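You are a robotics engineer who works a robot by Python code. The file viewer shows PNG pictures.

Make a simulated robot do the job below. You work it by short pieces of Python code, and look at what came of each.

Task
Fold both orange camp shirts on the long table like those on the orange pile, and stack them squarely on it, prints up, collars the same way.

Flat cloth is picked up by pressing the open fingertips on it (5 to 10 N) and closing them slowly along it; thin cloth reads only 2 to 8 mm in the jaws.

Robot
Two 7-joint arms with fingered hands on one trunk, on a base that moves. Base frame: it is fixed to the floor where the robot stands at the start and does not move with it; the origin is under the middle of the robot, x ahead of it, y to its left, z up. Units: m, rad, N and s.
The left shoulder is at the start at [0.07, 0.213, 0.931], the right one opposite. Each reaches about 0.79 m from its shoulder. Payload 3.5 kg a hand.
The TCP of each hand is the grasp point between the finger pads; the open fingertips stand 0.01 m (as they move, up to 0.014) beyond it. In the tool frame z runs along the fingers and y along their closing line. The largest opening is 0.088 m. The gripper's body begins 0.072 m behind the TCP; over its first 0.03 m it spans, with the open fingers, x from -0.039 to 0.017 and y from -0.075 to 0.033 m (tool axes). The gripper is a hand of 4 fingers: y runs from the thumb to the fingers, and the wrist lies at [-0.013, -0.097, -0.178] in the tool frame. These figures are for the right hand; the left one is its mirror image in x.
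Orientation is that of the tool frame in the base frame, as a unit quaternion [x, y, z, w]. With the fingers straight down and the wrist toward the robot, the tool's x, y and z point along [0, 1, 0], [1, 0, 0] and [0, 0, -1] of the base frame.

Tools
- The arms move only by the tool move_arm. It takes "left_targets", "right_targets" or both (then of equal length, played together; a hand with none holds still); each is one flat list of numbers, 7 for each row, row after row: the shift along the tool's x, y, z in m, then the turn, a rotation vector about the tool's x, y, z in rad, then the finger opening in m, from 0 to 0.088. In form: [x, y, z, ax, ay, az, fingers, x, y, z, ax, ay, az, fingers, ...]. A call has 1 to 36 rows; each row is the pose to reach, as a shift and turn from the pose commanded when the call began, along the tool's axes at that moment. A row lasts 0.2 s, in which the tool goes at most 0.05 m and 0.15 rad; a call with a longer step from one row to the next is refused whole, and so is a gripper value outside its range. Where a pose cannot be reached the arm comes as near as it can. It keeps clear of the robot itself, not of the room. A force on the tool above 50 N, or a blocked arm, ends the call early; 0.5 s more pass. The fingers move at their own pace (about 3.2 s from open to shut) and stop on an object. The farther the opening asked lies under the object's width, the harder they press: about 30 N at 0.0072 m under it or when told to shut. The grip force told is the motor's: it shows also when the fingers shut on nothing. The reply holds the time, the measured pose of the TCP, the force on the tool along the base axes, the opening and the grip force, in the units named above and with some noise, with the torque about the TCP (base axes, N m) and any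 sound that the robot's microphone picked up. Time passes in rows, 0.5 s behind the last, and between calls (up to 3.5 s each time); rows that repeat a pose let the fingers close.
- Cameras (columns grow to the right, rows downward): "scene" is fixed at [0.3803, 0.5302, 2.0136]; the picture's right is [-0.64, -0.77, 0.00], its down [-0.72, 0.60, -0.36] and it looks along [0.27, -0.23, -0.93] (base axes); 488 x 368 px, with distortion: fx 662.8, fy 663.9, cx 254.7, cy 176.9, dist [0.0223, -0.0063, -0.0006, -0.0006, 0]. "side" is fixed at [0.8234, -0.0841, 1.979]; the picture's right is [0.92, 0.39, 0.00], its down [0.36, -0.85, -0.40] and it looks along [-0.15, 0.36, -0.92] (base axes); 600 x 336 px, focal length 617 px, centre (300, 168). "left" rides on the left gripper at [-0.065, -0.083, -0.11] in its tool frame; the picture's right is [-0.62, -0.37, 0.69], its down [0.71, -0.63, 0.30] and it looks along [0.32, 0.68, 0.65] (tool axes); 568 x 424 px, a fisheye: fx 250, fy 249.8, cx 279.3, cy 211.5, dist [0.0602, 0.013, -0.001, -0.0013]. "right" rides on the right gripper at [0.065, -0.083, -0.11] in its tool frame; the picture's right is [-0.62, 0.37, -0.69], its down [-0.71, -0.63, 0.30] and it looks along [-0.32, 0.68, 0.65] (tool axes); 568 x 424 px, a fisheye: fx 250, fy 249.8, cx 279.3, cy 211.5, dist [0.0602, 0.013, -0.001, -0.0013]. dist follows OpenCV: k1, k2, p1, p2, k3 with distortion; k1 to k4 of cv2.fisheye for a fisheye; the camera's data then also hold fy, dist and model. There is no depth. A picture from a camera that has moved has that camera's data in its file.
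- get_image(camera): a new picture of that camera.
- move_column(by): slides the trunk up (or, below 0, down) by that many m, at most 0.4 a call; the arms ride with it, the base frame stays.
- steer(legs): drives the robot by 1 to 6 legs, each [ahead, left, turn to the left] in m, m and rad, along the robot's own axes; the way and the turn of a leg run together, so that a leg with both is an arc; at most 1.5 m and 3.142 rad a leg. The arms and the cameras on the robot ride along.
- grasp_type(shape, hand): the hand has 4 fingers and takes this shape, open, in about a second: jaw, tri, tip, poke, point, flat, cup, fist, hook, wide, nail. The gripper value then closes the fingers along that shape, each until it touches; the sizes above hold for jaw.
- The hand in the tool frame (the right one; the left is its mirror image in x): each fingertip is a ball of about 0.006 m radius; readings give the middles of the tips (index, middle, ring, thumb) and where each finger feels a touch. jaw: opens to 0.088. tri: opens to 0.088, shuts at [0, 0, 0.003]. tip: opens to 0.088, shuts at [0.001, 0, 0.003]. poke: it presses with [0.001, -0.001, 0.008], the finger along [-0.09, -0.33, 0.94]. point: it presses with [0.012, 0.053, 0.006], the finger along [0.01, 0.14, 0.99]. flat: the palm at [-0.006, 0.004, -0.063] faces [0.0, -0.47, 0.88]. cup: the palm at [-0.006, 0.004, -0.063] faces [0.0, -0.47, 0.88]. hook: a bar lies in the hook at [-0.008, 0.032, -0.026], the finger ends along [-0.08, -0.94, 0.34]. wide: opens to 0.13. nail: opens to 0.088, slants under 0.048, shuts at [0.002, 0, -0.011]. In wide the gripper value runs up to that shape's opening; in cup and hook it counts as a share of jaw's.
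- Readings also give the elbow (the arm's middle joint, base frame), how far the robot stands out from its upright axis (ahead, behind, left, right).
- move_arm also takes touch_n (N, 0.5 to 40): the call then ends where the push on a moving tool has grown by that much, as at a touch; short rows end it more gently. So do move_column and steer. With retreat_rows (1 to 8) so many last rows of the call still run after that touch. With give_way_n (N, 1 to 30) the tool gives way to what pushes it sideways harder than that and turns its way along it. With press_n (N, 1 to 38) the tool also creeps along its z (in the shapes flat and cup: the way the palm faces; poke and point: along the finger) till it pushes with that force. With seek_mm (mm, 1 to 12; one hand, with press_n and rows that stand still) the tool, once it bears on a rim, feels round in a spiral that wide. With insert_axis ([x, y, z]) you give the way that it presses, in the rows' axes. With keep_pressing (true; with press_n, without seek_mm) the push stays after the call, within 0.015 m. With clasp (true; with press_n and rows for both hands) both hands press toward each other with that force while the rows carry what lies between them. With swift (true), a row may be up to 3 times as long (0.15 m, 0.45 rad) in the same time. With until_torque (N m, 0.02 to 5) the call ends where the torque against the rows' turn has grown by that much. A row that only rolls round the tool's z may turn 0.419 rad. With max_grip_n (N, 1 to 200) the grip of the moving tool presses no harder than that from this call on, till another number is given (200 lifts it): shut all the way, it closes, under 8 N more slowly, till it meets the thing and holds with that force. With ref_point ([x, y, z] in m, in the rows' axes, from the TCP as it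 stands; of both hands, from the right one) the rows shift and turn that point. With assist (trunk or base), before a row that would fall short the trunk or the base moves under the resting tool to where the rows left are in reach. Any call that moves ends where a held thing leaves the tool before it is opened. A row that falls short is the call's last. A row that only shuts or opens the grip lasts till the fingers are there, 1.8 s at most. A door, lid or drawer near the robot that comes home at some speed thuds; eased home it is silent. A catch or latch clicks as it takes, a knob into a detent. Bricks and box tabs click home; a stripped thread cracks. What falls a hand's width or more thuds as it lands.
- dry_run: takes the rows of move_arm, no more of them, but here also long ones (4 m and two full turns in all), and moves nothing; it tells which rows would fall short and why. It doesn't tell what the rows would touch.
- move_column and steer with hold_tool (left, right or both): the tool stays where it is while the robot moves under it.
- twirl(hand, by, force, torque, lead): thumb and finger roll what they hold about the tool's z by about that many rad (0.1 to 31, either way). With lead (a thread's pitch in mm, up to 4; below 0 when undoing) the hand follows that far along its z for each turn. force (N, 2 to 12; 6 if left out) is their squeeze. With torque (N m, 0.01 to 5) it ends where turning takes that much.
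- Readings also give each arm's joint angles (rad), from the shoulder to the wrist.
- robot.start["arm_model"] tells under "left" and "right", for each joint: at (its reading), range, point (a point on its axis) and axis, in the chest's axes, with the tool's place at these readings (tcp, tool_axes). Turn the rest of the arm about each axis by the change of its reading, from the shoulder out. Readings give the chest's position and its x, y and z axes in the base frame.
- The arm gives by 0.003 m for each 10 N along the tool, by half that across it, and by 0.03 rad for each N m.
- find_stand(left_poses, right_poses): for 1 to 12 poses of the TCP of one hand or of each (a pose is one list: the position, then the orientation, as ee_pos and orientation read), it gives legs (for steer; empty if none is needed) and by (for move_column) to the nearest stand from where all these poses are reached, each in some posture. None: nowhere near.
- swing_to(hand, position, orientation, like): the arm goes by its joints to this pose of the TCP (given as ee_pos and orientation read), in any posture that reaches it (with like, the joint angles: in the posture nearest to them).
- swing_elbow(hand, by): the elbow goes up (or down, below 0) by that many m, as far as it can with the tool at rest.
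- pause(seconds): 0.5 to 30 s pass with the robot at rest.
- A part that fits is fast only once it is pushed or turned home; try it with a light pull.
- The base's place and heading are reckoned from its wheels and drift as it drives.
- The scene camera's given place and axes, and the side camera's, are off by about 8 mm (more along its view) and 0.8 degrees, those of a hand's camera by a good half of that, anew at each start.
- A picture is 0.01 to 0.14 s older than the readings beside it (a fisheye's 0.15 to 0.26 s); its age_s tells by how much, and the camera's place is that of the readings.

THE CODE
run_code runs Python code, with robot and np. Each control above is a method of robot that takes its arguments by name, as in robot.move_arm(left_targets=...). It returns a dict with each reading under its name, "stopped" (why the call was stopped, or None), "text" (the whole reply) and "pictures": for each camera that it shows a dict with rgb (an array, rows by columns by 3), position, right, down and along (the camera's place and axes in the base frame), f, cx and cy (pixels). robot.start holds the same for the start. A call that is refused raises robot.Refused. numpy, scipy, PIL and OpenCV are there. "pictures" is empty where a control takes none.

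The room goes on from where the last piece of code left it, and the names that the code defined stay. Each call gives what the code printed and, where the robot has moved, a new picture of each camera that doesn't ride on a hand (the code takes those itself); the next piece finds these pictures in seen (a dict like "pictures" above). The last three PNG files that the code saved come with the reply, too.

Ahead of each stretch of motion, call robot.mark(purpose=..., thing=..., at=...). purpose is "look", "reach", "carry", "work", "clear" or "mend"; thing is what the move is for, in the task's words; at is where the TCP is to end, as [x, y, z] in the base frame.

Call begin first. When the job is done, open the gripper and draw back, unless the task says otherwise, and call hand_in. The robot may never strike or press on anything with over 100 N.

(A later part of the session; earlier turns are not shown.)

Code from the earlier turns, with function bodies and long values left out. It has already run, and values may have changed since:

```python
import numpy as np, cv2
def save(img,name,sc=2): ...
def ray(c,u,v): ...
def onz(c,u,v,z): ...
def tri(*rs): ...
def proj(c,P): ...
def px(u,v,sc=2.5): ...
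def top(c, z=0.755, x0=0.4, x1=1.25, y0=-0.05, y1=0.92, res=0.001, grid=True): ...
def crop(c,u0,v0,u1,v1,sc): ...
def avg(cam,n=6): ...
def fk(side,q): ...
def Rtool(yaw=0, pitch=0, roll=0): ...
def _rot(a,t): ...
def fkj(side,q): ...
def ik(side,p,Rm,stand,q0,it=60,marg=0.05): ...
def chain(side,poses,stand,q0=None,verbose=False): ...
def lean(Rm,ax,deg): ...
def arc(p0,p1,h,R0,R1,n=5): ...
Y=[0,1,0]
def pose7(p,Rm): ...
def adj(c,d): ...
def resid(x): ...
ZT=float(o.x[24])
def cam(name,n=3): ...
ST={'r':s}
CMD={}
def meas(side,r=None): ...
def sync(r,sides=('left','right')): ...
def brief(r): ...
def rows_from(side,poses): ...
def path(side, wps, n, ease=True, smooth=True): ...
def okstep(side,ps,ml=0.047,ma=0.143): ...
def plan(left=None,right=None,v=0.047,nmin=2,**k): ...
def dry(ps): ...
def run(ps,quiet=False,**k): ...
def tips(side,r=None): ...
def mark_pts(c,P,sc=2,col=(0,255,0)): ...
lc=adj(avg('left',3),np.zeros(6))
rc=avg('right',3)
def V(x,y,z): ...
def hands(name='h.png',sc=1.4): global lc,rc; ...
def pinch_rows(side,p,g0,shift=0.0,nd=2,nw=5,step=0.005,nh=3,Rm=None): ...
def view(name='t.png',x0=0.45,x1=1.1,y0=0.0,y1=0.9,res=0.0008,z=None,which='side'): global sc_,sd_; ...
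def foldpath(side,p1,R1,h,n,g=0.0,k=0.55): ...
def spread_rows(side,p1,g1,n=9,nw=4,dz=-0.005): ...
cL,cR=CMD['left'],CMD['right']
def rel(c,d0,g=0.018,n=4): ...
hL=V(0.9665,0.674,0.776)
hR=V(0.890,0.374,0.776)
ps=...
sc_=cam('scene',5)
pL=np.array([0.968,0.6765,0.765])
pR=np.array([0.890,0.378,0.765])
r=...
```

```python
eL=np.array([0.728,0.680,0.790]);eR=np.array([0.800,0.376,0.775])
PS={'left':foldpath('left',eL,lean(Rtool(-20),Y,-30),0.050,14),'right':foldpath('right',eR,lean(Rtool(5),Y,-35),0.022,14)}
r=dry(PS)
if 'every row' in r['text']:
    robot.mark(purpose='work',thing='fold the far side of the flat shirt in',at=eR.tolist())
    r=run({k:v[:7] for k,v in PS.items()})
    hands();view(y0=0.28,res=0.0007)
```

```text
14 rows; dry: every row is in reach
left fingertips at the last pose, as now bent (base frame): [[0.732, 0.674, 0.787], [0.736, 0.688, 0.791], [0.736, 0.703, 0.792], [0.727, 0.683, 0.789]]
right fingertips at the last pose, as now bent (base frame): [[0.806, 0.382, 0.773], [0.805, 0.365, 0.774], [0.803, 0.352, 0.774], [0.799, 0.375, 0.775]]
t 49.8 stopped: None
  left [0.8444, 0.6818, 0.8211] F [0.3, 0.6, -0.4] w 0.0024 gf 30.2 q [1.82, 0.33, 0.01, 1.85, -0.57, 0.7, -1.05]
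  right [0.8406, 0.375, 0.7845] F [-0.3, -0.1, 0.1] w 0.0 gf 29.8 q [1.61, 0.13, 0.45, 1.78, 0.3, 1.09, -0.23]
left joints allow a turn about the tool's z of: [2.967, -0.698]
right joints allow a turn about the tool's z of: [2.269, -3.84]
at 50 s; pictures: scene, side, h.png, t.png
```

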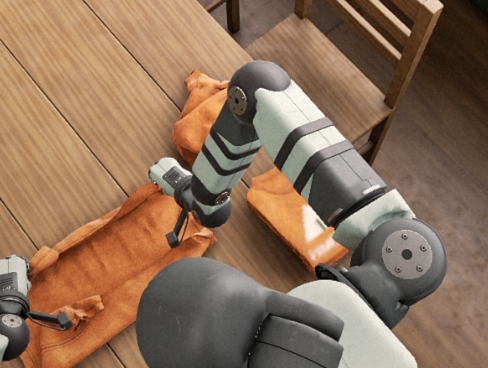

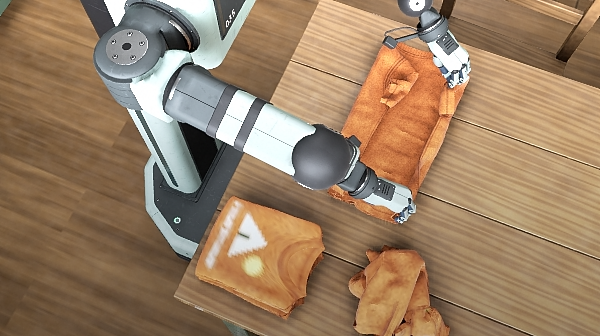

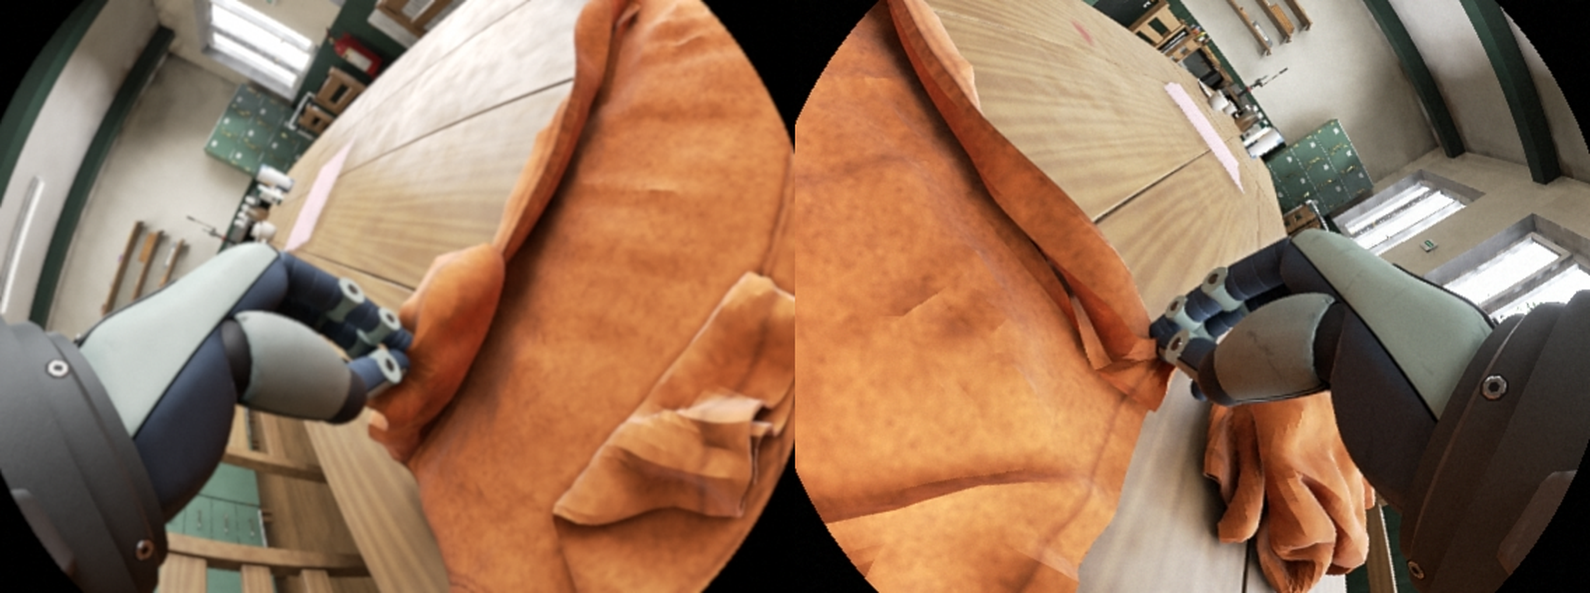

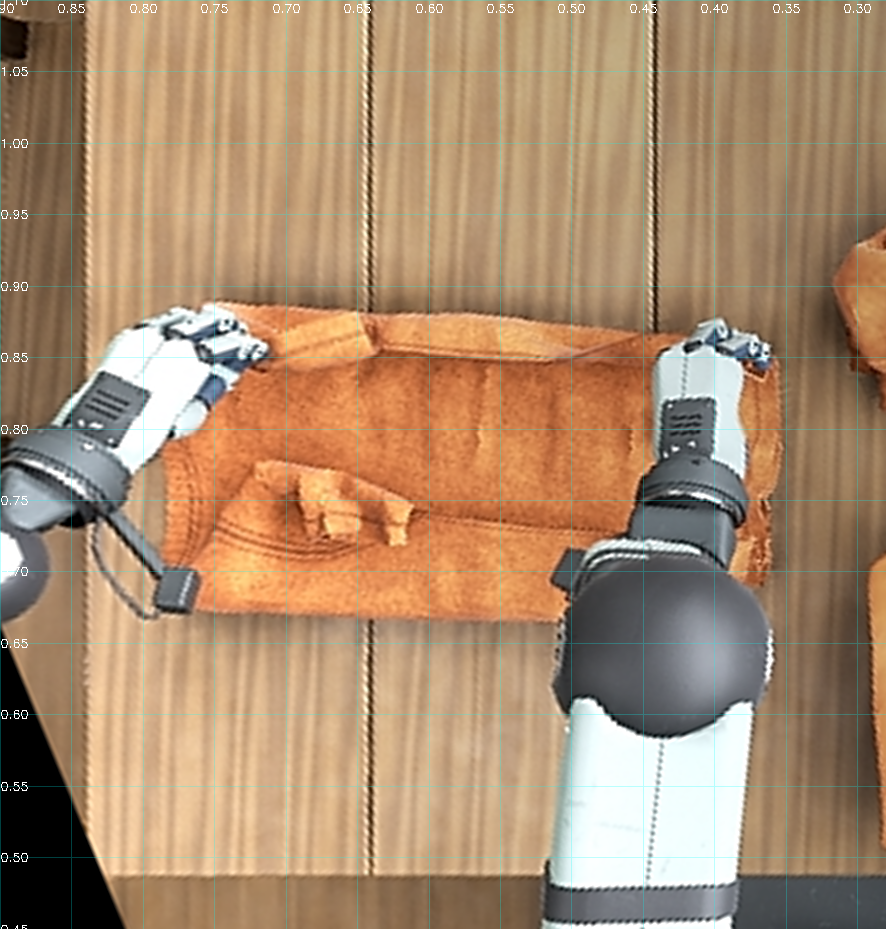

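```python
P2={k:[(p+(np.array([0.014,0,0]) if k=='left' else np.array([0.002,0,0]))*(i+1)/7,R_,g) for i,(p,R_,g) in enumerate(v[7:])] for k,v in PS.items()}
r=run(P2);hands();view(y0=0.28,res=0.0007,which='both',x0=0.55,x1=1.0)
```

```text
t 52.0 stopped: None
  left [0.7406, 0.6823, 0.7871] F [0.7, 1.0, -0.8] w 0.0024 gf 29.8 q [1.1, 0.73, 0.44, 1.94, -1.47, 0.72, -2.36]
  right [0.801, 0.3757, 0.7722] F [-0.2, 0.2, 0.3] w 0.0 gf 29.8 q [1.42, 0.01, 0.32, 1.78, 0.22, 1.6, -0.17]
left joints allow a turn about the tool's z of: [2.793, -1.571]
right joints allow a turn about the tool's z of: [3.491, -0.349]
at 53 s; pictures: scene, side, h.png, t.png
```

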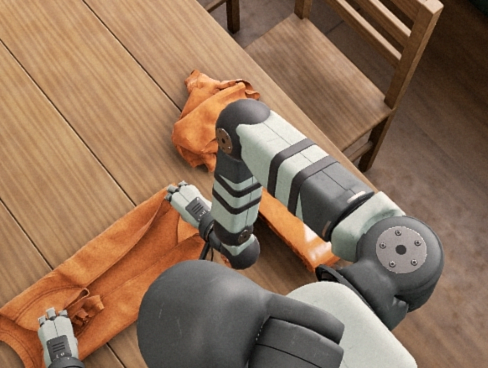

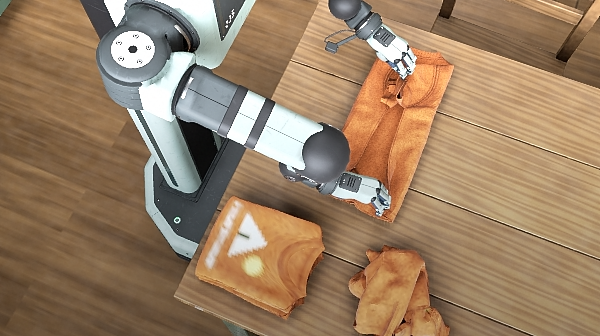

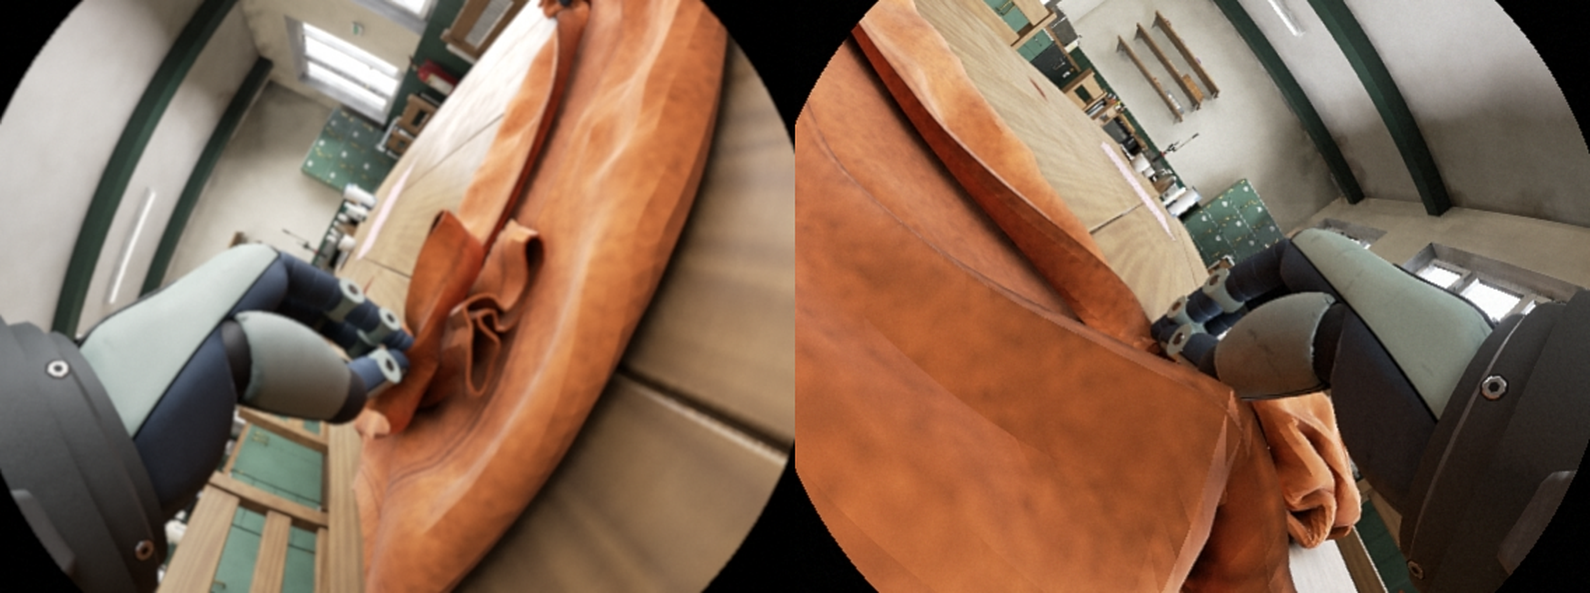

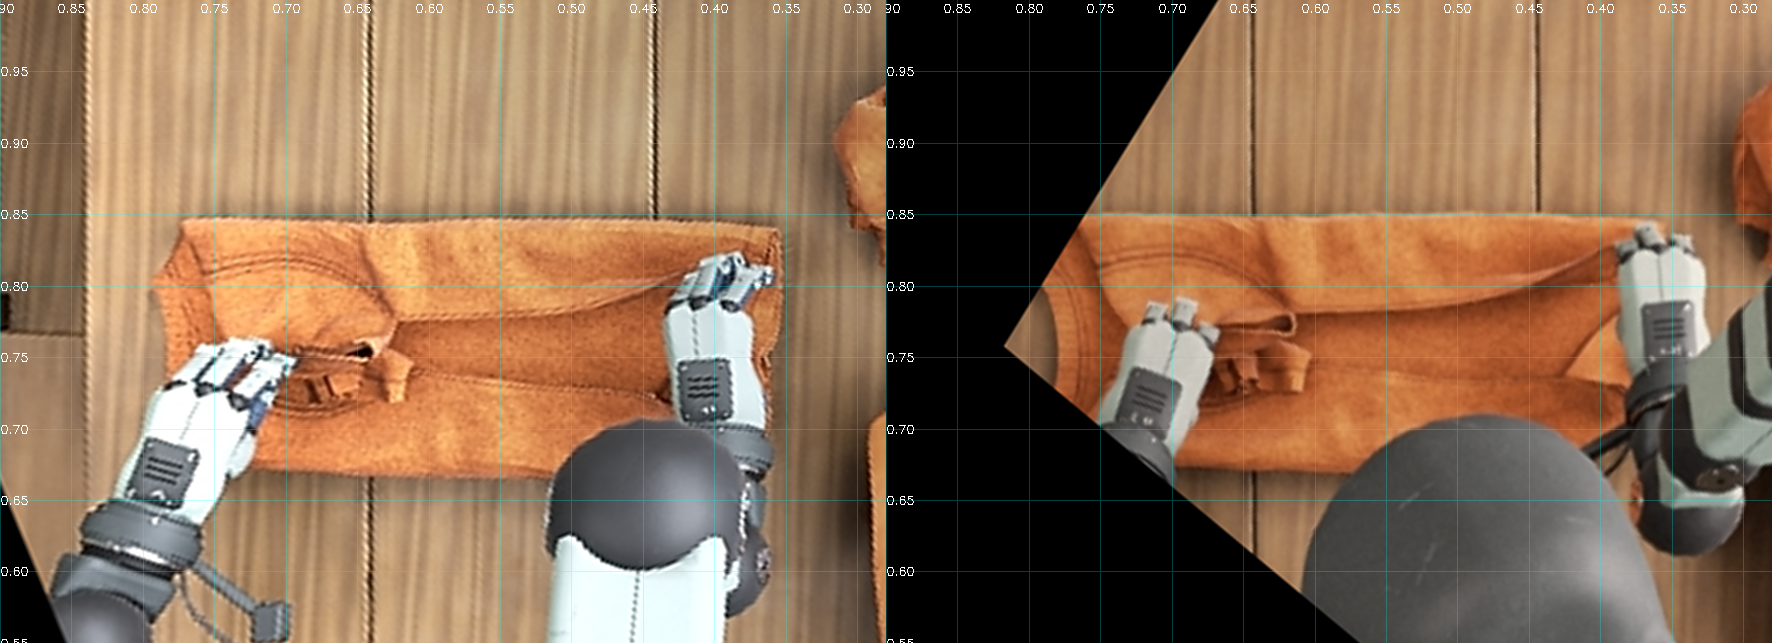

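```python
cL,cR=CMD['left'],CMD['right']
def rel2(c,d0,d1,g=0.024):
    d0=np.array(d0);d1=np.array(d1)
    return [(c[0]+d0*0.5,c[1],0),(c[0]+d0,c[1],0),(c[0]+d0,c[1],g*0.5),(c[0]+d0+d1*0.5,c[1],g),(c[0]+d0+d1,c[1],g),(c[0]+d0+d1,c[1],g)]
robot.mark(purpose='clear',thing='far side of the flat shirt',at=[0.72,0.38,0.82])
r=run({'left':rel2(cL,[-0.006,0,-0.001],[-0.003,0,0.004]),'right':rel2(cR,[-0.014,0,0.002],[-0.003,0,0.006])})
cL,cR=CMD['left'],CMD['right']
ps=plan(left=[(cL[0]+[-0.012,0.003,0.03],cL[1],0.024),(np.array([0.78,0.66,0.88]),Rtool(-60),0.024)],
        right=[(cR[0]+[-0.012,0,0.025],cR[1],0.024),(np.array([0.715,0.375,0.815]),Rtool(70),0.012)])
r=dry(ps)
if 'every row' in r['text']:
    r=run(ps);hands();view(y0=0.28,res=0.0007,which='both',x0=0.55,x1=1.0)
    save(top(rc,ZT+0.008,0.62,0.9,0.3,0.58,0.0004),'a.png',1)
```

```text
t 54.8 stopped: None
  left [0.7311, 0.6824, 0.7902] F [0.6, 1.0, -0.8] w 0.0236 gf 0.1 q [1.02, 0.81, 0.56, 1.98, -1.42, 0.66, -2.44]
  right [0.7844, 0.3755, 0.7796] F [-0.1, 0.1, 0.1] w 0.0236 gf 0.1 q [1.42, 0.03, 0.34, 1.85, 0.23, 1.66, -0.19]
left joints allow a turn about the tool's z of: [2.967, -1.571]
right joints allow a turn about the tool's z of: [3.665, -0.524]
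12 rows; dry: right hand would fall short: row 6, 7, 8, 9, 10, 11, 12 (row 6: joint 2, 5 at its end (1 is at the shoulder); short by 0.003 m and 0.07 rad; another posture of the arm reaches the last pose; with assist the robot looks for a place from which the rows are in reach)
left fingertips at the last pose, as now bent (base frame): [[0.784, 0.644, 0.873], [0.796, 0.651, 0.873], [0.808, 0.657, 0.876], [0.769, 0.678, 0.875]]
right fingertips at the last pose, as now bent (base frame): [[0.716, 0.392, 0.81], [0.73, 0.387, 0.81], [0.742, 0.383, 0.813], [0.708, 0.357, 0.811]]
at 55 s; pictures: scene, side
```

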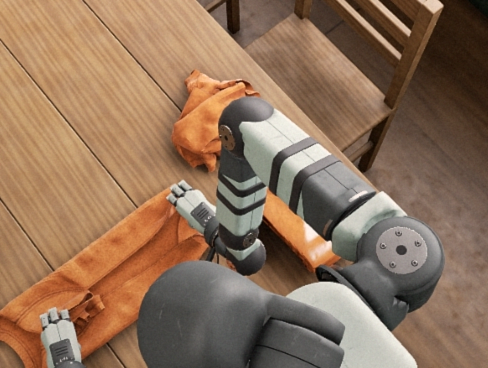

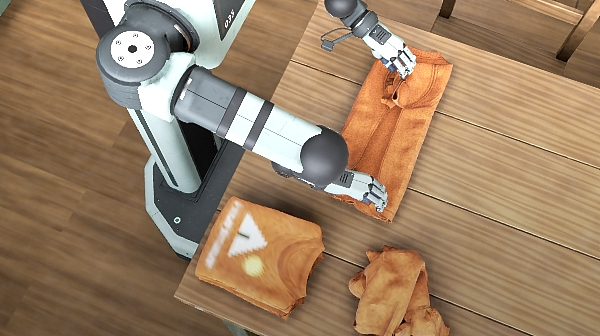

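```python
def stand():
    r=ST['r'];c=r['chest position'];a=r['chest axes'][0]
    a=np.array(r['chest axes']);return (c[0],c[1],np.degrees(np.arctan2(a[0][1],a[0][0])),c[2])
print(stand())
for yw in (30,55,80):
  ps=plan(left=[(cL[0]+[-0.012,0.003,0.03],cL[1],0.024),(np.array([0.78,0.66,0.88]),Rtool(-60),0.024)],
        right=[(cR[0]+[-0.012,0,0.025],lean(cR[1],Y,8),0.024),(np.array([0.755,0.375,0.825]),Rtool(15),0.02),(np.array([0.715,0.375,0.815]),Rtool(yw),0.012)])
  r=dry(ps)
_=chain('right',[(p,R_) for p,R_,g in ps['right']],stand(),ST['r']['right_joint angles'],True)
```

```text
(0.3388, 0.482, np.float64(0.3609586355002137), 1.2103)
9 rows; dry: every row is in reach
left fingertips at the last pose, as now bent (base frame): [[0.784, 0.644, 0.873], [0.796, 0.651, 0.873], [0.808, 0.657, 0.876], [0.769, 0.678, 0.875]]
right fingertips at the last pose, as now bent (base frame): [[0.727, 0.387, 0.81], [0.735, 0.374, 0.81], [0.741, 0.363, 0.813], [0.699, 0.365, 0.811]]
12 rows; dry: every row is in reach
left fingertips at the last pose, as now bent (base frame): [[0.784, 0.644, 0.873], [0.796, 0.651, 0.873], [0.808, 0.657, 0.876], [0.769, 0.678, 0.875]]
right fingertips at the last pose, as now bent (base frame): [[0.72, 0.391, 0.81], [0.733, 0.383, 0.81], [0.743, 0.375, 0.813], [0.704, 0.359, 0.811]]
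16 rows; dry: every row is in reach
left fingertips at the last pose, as now bent (base frame): [[0.784, 0.644, 0.873], [0.796, 0.651, 0.873], [0.808, 0.657, 0.876], [0.769, 0.678, 0.875]]
right fingertips at the last pose, as now bent (base frame): [[0.712, 0.392, 0.81], [0.727, 0.39, 0.81], [0.74, 0.387, 0.813], [0.711, 0.356, 0.811]]
right [0.778 0.376 0.799] 0.0001 [ 1.49  0.1   0.41  1.96  0.24  1.62 -0.25] elbow [0.7  0.25 1.16]
right [0.772 0.376 0.809] 0.0002 [ 1.55  0.18  0.46  2.04  0.26  1.53 -0.31] elbow [0.7  0.23 1.18]
right [0.767 0.376 0.815] 0.0001 [ 1.61  0.22  0.49  2.09  0.28  1.41 -0.34] elbow [0.7  0.22 1.2 ]
right [0.763 0.376 0.82 ] 0.0002 [ 1.67  0.27  0.51  2.13  0.31  1.26 -0.37] elbow [0.7  0.21 1.22]
right [0.76  0.375 0.823] 0.0001 [ 1.73  0.31  0.54  2.14  0.36  1.08 -0.39] elbow [0.69 0.19 1.23]
right [0.756 0.375 0.825] 0.0 [ 1.79  0.33  0.56  2.12  0.39  0.88 -0.4 ] elbow [0.69 0.19 1.25]
right [0.751 0.375 0.825] 0.0001 [ 1.82  0.36  0.49  2.13  0.21  0.8  -0.63] elbow [0.69 0.18 1.26]
right [0.746 0.375 0.825] 0.0001 [ 1.83  0.39  0.42  2.13  0.04  0.73 -0.87] elbow [0.68 0.17 1.26]
right [0.741 0.375 0.825] 0.0001 [ 1.84  0.42  0.37  2.12 -0.09  0.63 -1.07] elbow [0.68 0.16 1.26]
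right [0.737 0.375 0.824] 0.0001 [ 1.85  0.43  0.34  2.11 -0.16  0.53 -1.22] elbow [0.68 0.16 1.26]
right [0.732 0.375 0.823] 0.0 [ 1.86  0.44  0.31  2.09 -0.21  0.43 -1.35] elbow [0.68 0.15 1.26]
right [0.728 0.375 0.822] 0.0 [ 1.86  0.44  0.29  2.06 -0.25  0.33 -1.45] elbow [0.68 0.15 1.26]
right [0.724 0.375 0.82 ] 0.0 [ 1.86  0.43  0.27  2.04 -0.27  0.24 -1.54] elbow [0.68 0.15 1.26]
right [0.721 0.375 0.819] 0.0 [ 1.86  0.42  0.26  2.01 -0.29  0.16 -1.61] elbow [0.68 0.16 1.26]
right [0.718 0.375 0.817] 0.0 [ 1.86  0.4   0.25  1.99 -0.3   0.09 -1.66] elbow [0.68 0.16 1.26]
right [0.715 0.375 0.815] 0.0003 [ 1.86  0.39  0.24  1.97 -0.3   0.04 -1.71] elbow [0.68 0.16 1.26]
at 55 s; pictures: scene, side
```

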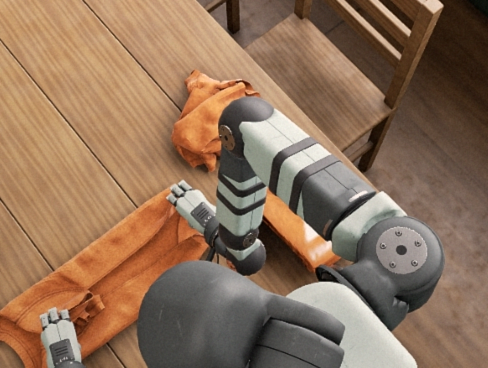

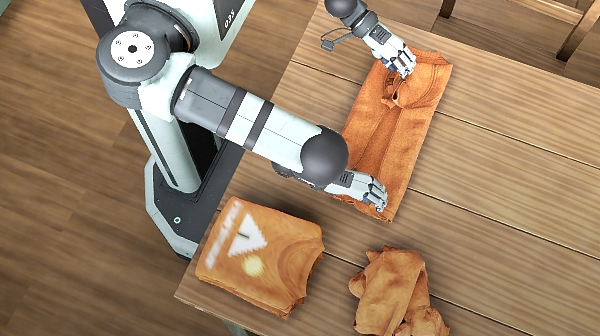

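```python
ps=plan(left=[(cL[0]+[-0.012,0.003,0.03],cL[1],0.024),(np.array([0.78,0.60,0.86]),Rtool(-50),0.024),(np.array([0.825,0.44,0.835]),Rtool(-85),0.024)],
        right=[(cR[0]+[-0.012,0,0.025],lean(cR[1],Y,8),0.024),(np.array([0.755,0.375,0.825]),Rtool(15),0.024),(np.array([0.708,0.378,0.812]),Rtool(80),0.024)])
r=dry(ps)
if 'every row' in r['text']:
    robot.mark(purpose='reach',thing='hem corners of the folded strip',at=[0.708,0.378,0.812])
    r=run(ps);hands();view(y0=0.28,res=0.0007,which='both',x0=0.55,x1=1.0)
    save(np.hstack([top(lc,ZT+0.008,0.62,0.9,0.3,0.58,0.0004),top(rc,ZT+0.008,0.62,0.9,0.3,0.58,0.0004)]),'a.png',1)
```

```text
16 rows; dry: every row is in reach
left fingertips at the last pose, as now bent (base frame): [[0.82, 0.423, 0.827], [0.834, 0.425, 0.827], [0.848, 0.426, 0.83], [0.821, 0.461, 0.828]]
right fingertips at the last pose, as now bent (base frame): [[0.705, 0.395, 0.807], [0.72, 0.393, 0.807], [0.733, 0.39, 0.81], [0.704, 0.359, 0.808]]
t 59.0 stopped: None
  left [0.8232, 0.442, 0.8301] F [0.3, 0.0, 0.2] w 0.0236 gf 0.1 q [1.69, 0.08, 0.65, 1.38, 0.02, -0.29, -1.5]
  right [0.7075, 0.3767, 0.8097] F [-0.3, -0.2, 0.2] w 0.0236 gf 0.0 q [1.86, 0.33, 0.17, 1.99, -0.39, 0.07, -1.69]
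left joints allow a turn about the tool's z of: [1.047, -2.094]
right joints allow a turn about the tool's z of: [1.047, -1.92]
at 59 s; pictures: scene, side, h.png, t.png, a.png
```

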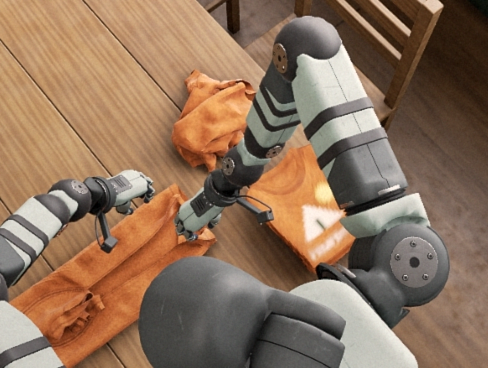

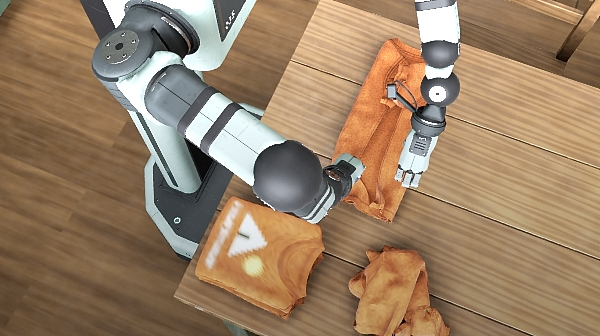

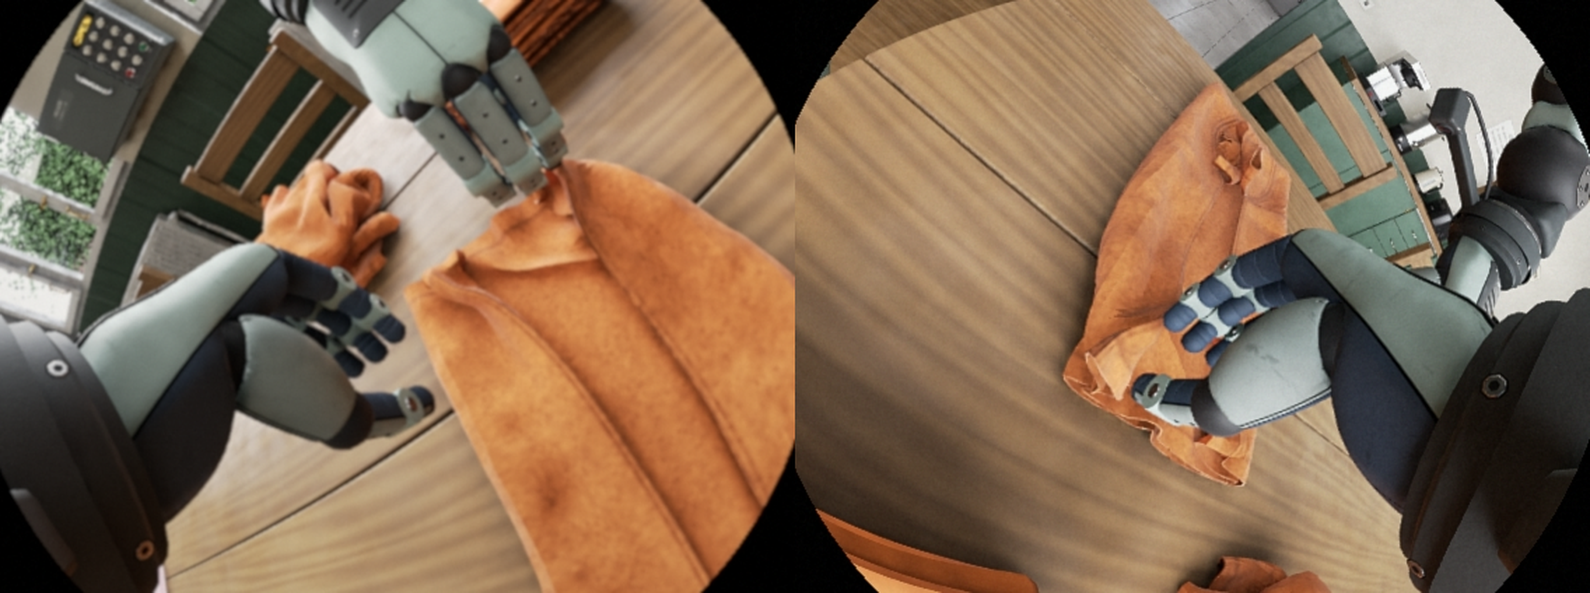

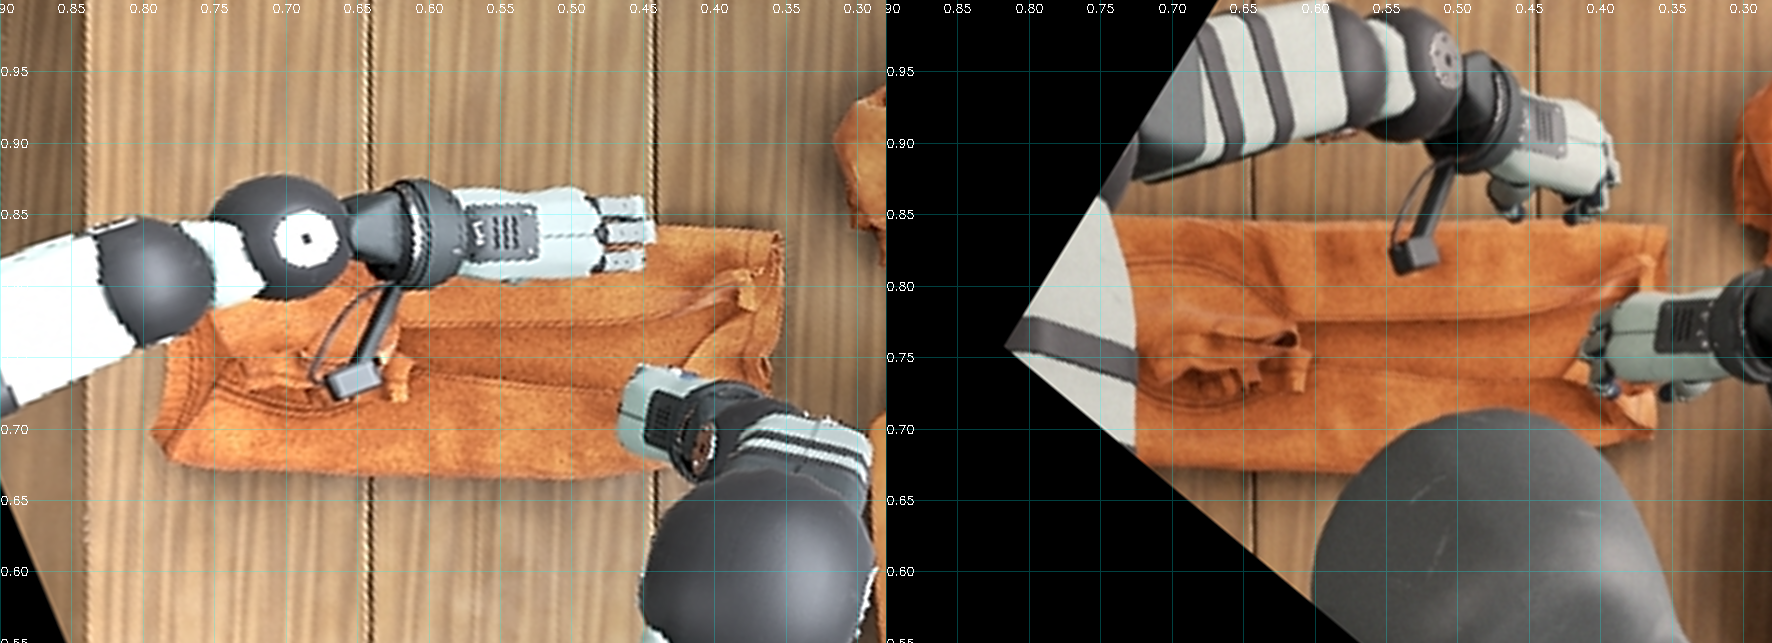

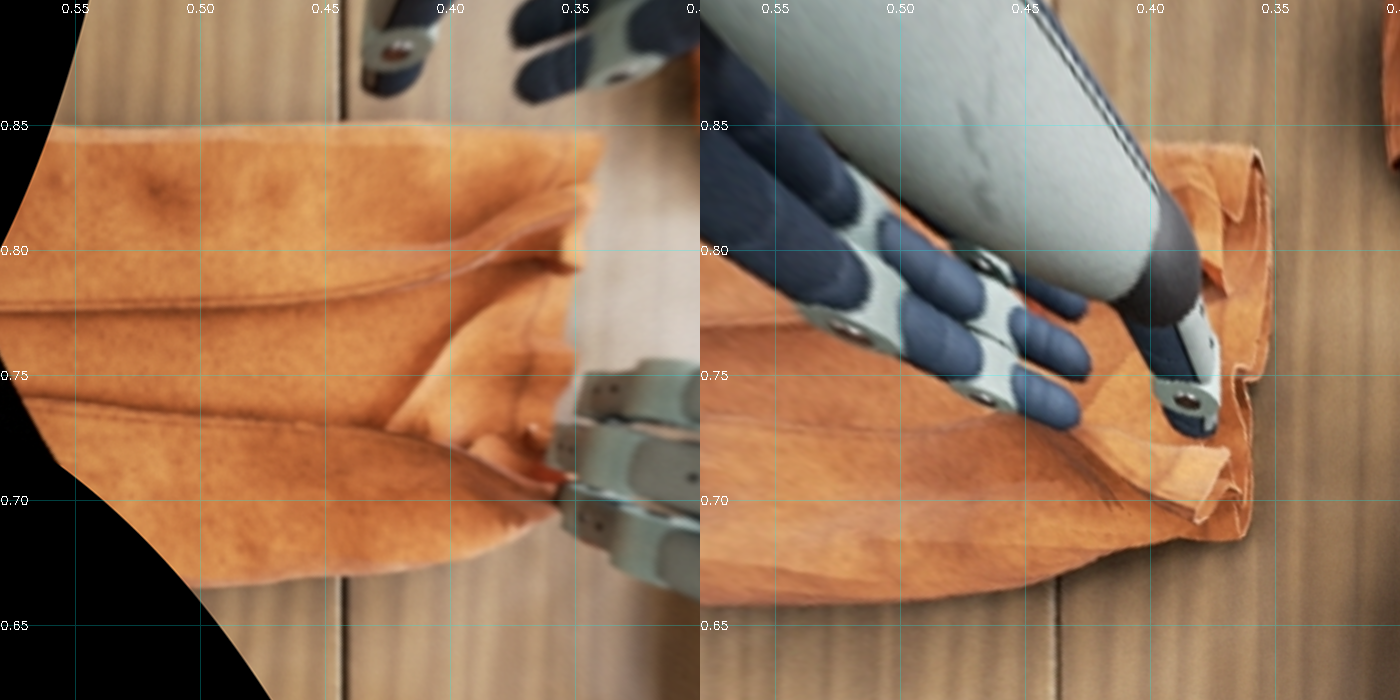

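```python
X=[1,0,0]
pL=np.array([0.825,0.374,0.768]);pR=np.array([0.697,0.383,0.768]);RL=Rtool(-102);RR_=Rtool(92)
# lean about +x by -deg: fingers point toward -y
seqL=[(pL,RL,0.026),(np.array([0.825,0.46,0.85]),RL,0),(np.array([0.828,0.57,0.91]),lean(RL,X,-10),0),(np.array([0.828,0.66,0.85]),lean(Rtool(-95),X,-20),0),(np.array([0.83,0.735,0.795]),lean(Rtool(-92),X,-30),0)]
for ln in (0,15,30):
    seqR=[(pR,RR_,0.026),(np.array([0.68,0.46,0.85]),RR_,0),(np.array([0.683,0.57,0.91]),lean(RR_,X,-ln/3),0),(np.array([0.686,0.66,0.85]),lean(Rtool(85),X,-ln*2/3),0),(np.array([0.688,0.735,0.795]),lean(Rtool(80),X,-ln),0)]
    r=dry({'left':seqL,'right':seqR})
```

```text
5 rows; dry: every row is in reach
left fingertips at the last pose, as now bent (base frame): [[0.823, 0.72, 0.798], [0.837, 0.719, 0.798], [0.851, 0.721, 0.801], [0.829, 0.752, 0.78]]
right fingertips at the last pose, as now bent (base frame): [[0.683, 0.752, 0.79], [0.698, 0.75, 0.79], [0.711, 0.747, 0.793], [0.682, 0.716, 0.791]]
5 rows; dry: right hand would fall short: row 5 (row 5: the arm would meet the robot's body; short by 0.034 m and 0.052 rad; no clear posture reaches the last pose from here; it does with the base 0.071 m ahead and 0.071 to the left; it does with the tool turned by [0.209, 0.14, -0.035] rad about the base axes; with assist the robot looks for a place from which the rows are in reach)
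left fingertips at the last pose, as now bent (base frame): [[0.823, 0.72, 0.798], [0.837, 0.719, 0.798], [0.851, 0.721, 0.801], [0.829, 0.752, 0.78]]
right fingertips at the last pose, as now bent (base frame): [[0.683, 0.751, 0.785], [0.698, 0.748, 0.786], [0.711, 0.747, 0.789], [0.682, 0.716, 0.796]]
5 rows; dry: right hand would fall short: row 5 (row 5: joint 2 at its end (1 is at the shoulder); short by 0.074 m and 0.157 rad; no clear posture reaches the last pose from here; it does with the base 0.141 m ahead and 0.141 to the left; it does with the tool turned by [0.524, -0.07, 0.035] rad about the base axes; with assist the robot looks for a place from which the rows are in reach)
left fingertips at the last pose, as now bent (base frame): [[0.823, 0.72, 0.798], [0.837, 0.719, 0.798], [0.851, 0.721, 0.801], [0.829, 0.752, 0.78]]
right fingertips at the last pose, as now bent (base frame): [[0.683, 0.748, 0.781], [0.698, 0.746, 0.782], [0.711, 0.745, 0.786], [0.682, 0.717, 0.8]]
at 59 s; pictures: scene, side
```

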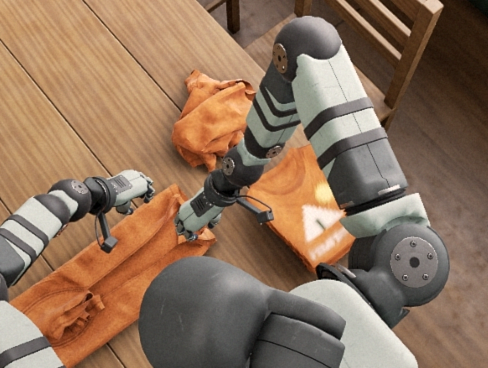

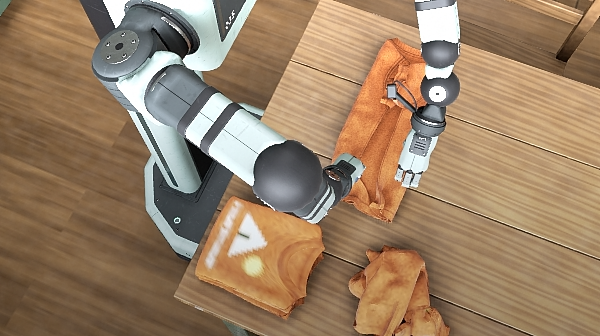

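```python
ps=plan(left=[(pL+[0,0.008,0.025],RL,0.026),(pL+[0,0,0.008],RL,0.026)],right=[(pR+[0,0,0.025],RR_,0.026),(pR+[0,0,0.012],RR_,0.026)],v=0.03)
robot.mark(purpose='reach',thing='hem corners of the folded strip',at=pR.tolist())
r=run(ps,quiet=True)
r=run({'left':pinch_rows('left',pL-[0,0,0.002],0.026,-0.009,nd=2,nw=4,step=0.0045),'right':pinch_rows('right',pR,0.026,0.009,nd=2,nw=4,step=0.0045)},press_n=8)
hands();save(np.hstack([crop(lc,200,150,380,330,4),crop(rc,200,170,380,350,4)]),'a.png',1)
```

```text
left joints allow a turn about the tool's z of: [0.175, -1.396]
right joints allow a turn about the tool's z of: [1.222, -1.571]
t 65.4 stopped: None
  left [0.8239, 0.3837, 0.7631] F [-1.3, -0.2, 9.2] w 0.0015 gf 30.1 q [1.37, -0.21, 0.56, 0.75, -0.06, -0.67, -1.64]
  right [0.6958, 0.3927, 0.7637] F [1.0, 1.1, 7.1] w 0.0 gf 29.7 q [1.7, 0.24, 0.18, 1.81, -0.42, -0.04, -1.81]
left joints allow a turn about the tool's z of: [0.175, -1.396]
right joints allow a turn about the tool's z of: [1.396, -1.745]
at 65 s; pictures: scene, side, h.png, a.png
```

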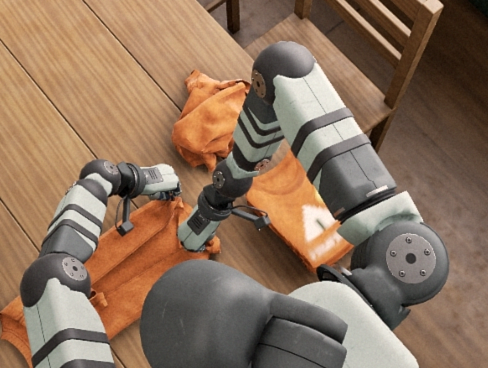

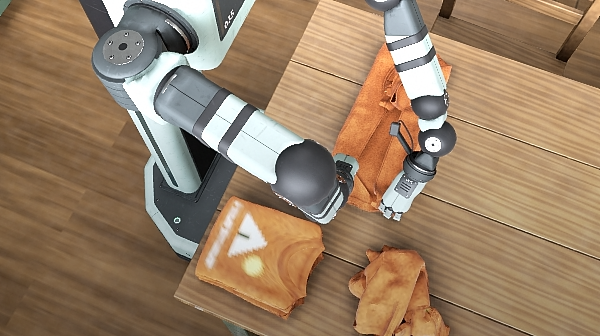

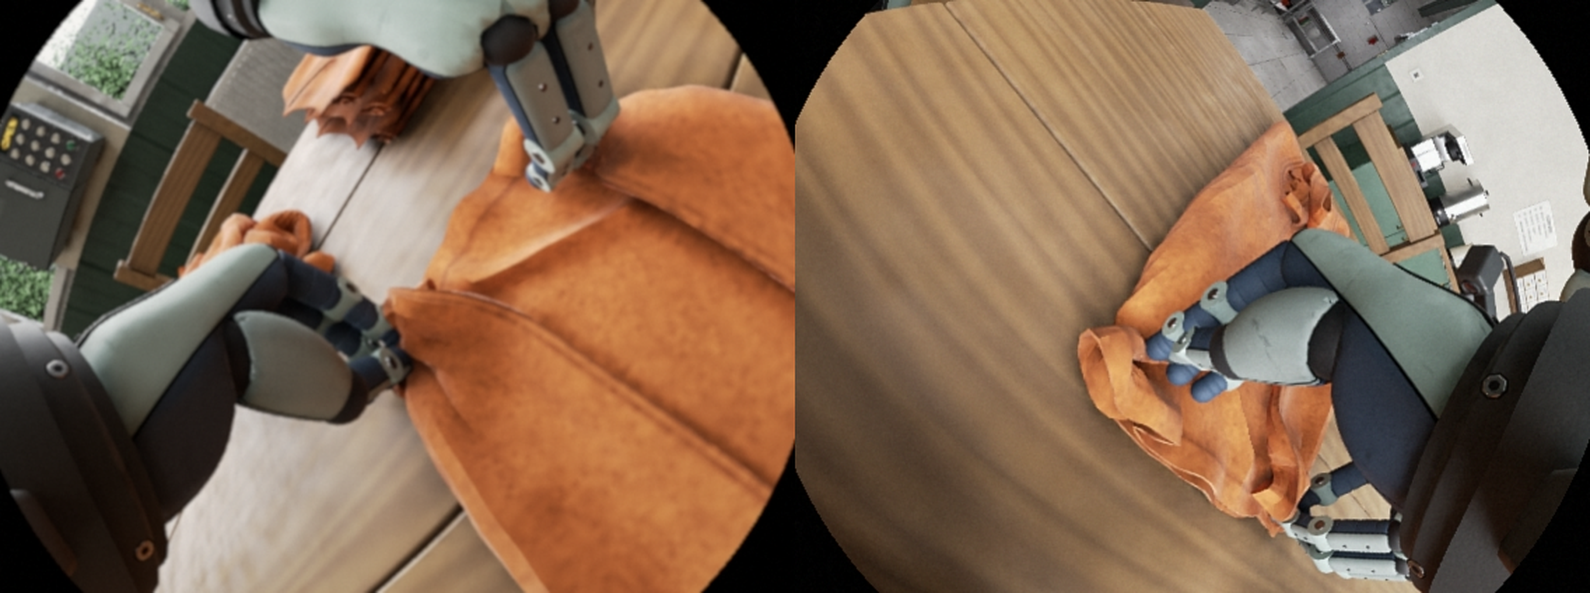

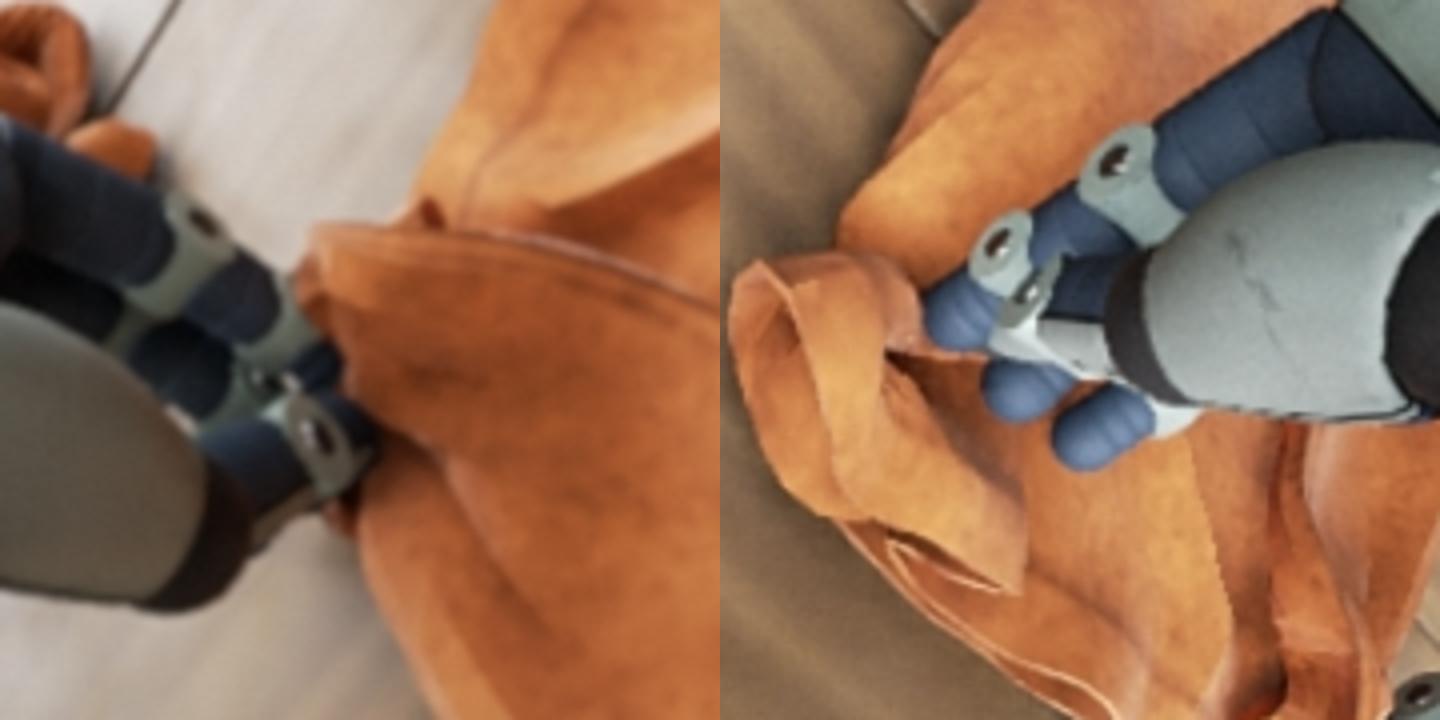

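```python
print(ST['r']['text'])
print(tips('right').round(4),tips('left').round(4))
save(np.hstack([top(lc,ZT+0.008,0.62,0.9,0.3,0.58,0.0004),top(rc,ZT+0.008,0.62,0.9,0.3,0.58,0.0004)]),'a.png',1)
```

```text
time: 65.4
left_ee_pos: [0.8239, 0.3837, 0.7631]
left_orientation: [0.994, -0.105, -0.004, 0.0]
left_force: [-1.3, -0.2, 9.2]
left_mean force: [-0.78, -1.01, 8.41]
left_ft_torque: [-0.06, 0.12, -0.05]
left_grip_width: 0.0015
left_gripper_force: 30.1
left_shape: jaw
left_fingertips: [[-0.0042, 0.01, 0.0049], [0.008, -0.0009, -0.0004], [0.0233, 0.0027, 0.0009], [-0.0021, 0.0009, -0.0007]]
left_joint angles: [1.37, -0.206, 0.562, 0.75, -0.065, -0.672, -1.644]
left_elbow: [0.6802, 0.621, 1.1299]
right_ee_pos: [0.6958, 0.3927, 0.7637]
right_orientation: [-0.018, 1.0, 0.003, -0.002]
right_force: [1.0, 1.1, 7.1]
right_mean force: [0.84, 1.07, 7.11]
right_ft_torque: [0.01, -0.01, -0.05]
right_grip_width: 0.0
right_gripper_force: 29.7
right_shape: jaw
right_fingertips: [[0.0058, -0.0012, 0.0033], [-0.0096, -0.0019, 0.0028], [-0.0227, -0.0015, 0.0007], [-0.0012, 0.0055, 0.0012]]
right_joint angles: [1.696, 0.236, 0.183, 1.812, -0.421, -0.042, -1.81]
right_elbow: [0.697, 0.207, 1.2181]
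left joints allow a turn about the tool's z of: [0.175, -1.396]
right joints allow a turn about the tool's z of: [1.396, -1.745]
trunk travel left (down, up): [-0.773, 0.067]
robot x, y, heading: [0.3326, 0.4778, 0.011]
stands out: [0.57, 0.26, 0.28, 0.34]
chest position: [0.3385, 0.4807, 1.2102]
chest axes: [[1.0, 0.0064, -0.0021], [-0.0064, 1.0, 0.0003], [0.0021, -0.0003, 1.0]]
[[0.69   0.3913 0.7604]
 [0.7055 0.3912 0.7609]
 [0.7185 0.392  0.7629]
 [0.6968 0.3982 0.7625]] [[0.8177 0.3748 0.7582]
 [0.8319 0.3829 0.7634]
 [0.8461 0.3762 0.762 ]
 [0.8217 0.3833 0.7638]]
at 65 s; pictures: a.png
```

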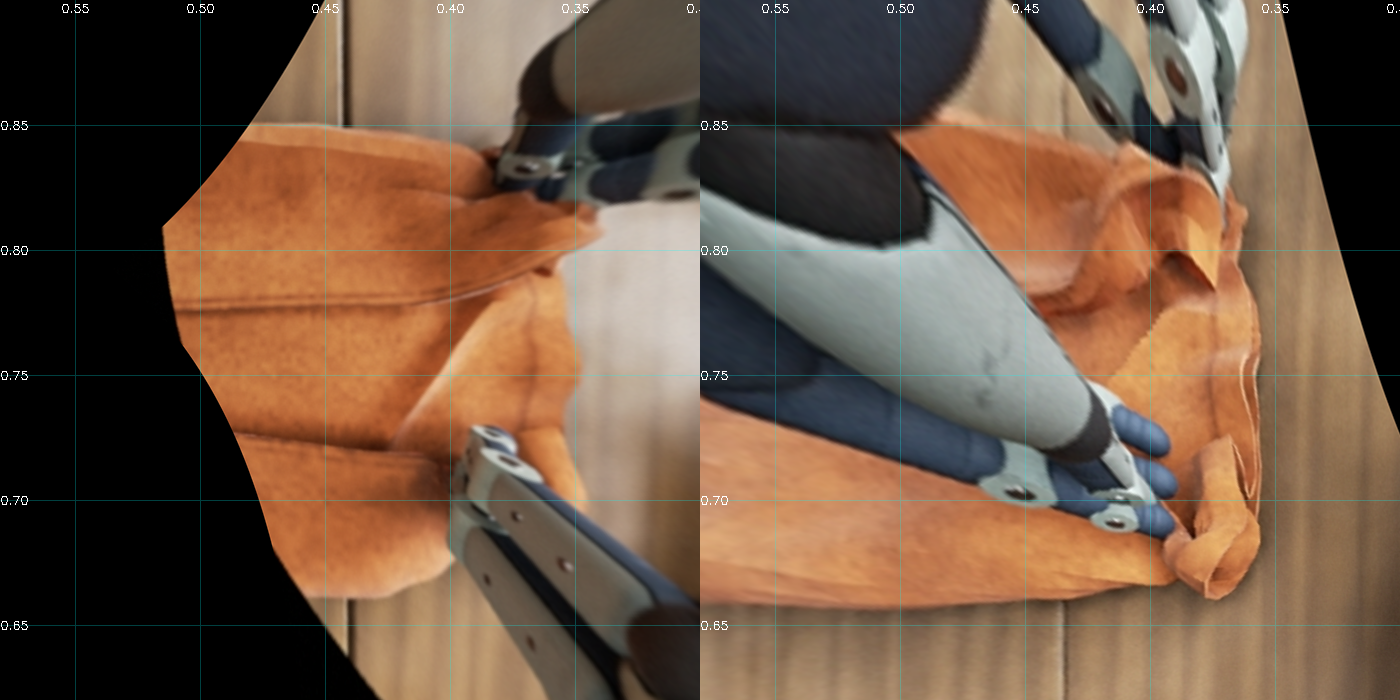

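```python
robot.mark(purpose='mend',thing='near hem corner of the strip, missed',at=[0.684,0.374,0.765])
c=CMD['right'];RR_=Rtool(90,-6);pR=np.array([0.684,0.372,0.768])
ps={'right':[(c[0]+[0,0,0.012],c[1],0.0),(c[0]+[0,-0.003,0.022],c[1],0.01),(c[0]+[-0.004,-0.010,0.026],Rtool(91,-2),0.02),(pR+[0,-0.002,0.022],RR_,0.032),(pR+[0,-0.002,0.018],RR_,0.032),(pR+[0,-0.002,0.012],RR_,0.032)]}
r=run(ps)
rc=avg('right',2);save(crop(rc,150,150,400,400,4),'a.png',1);print(tips('right').round(4))
```

```text
t 67.7 stopped: None
  left [0.824, 0.3836, 0.7631] F [-1.8, 0.3, 9.9] w 0.0015 gf 29.7 q [1.37, -0.21, 0.56, 0.75, -0.06, -0.67, -1.64]
  right [0.6843, 0.3681, 0.7759] F [-0.5, 0.0, 0.3] w 0.0309 gf 0.0 q [1.79, 0.21, 0.14, 1.94, -0.34, 0.05, -1.77]
right joints allow a turn about the tool's z of: [1.047, -1.745]
[[0.6787 0.39   0.77  ]
 [0.693  0.3892 0.7705]
 [0.7086 0.39   0.7734]
 [0.6846 0.3447 0.7757]]
at 68 s; pictures: scene, side, a.png
```

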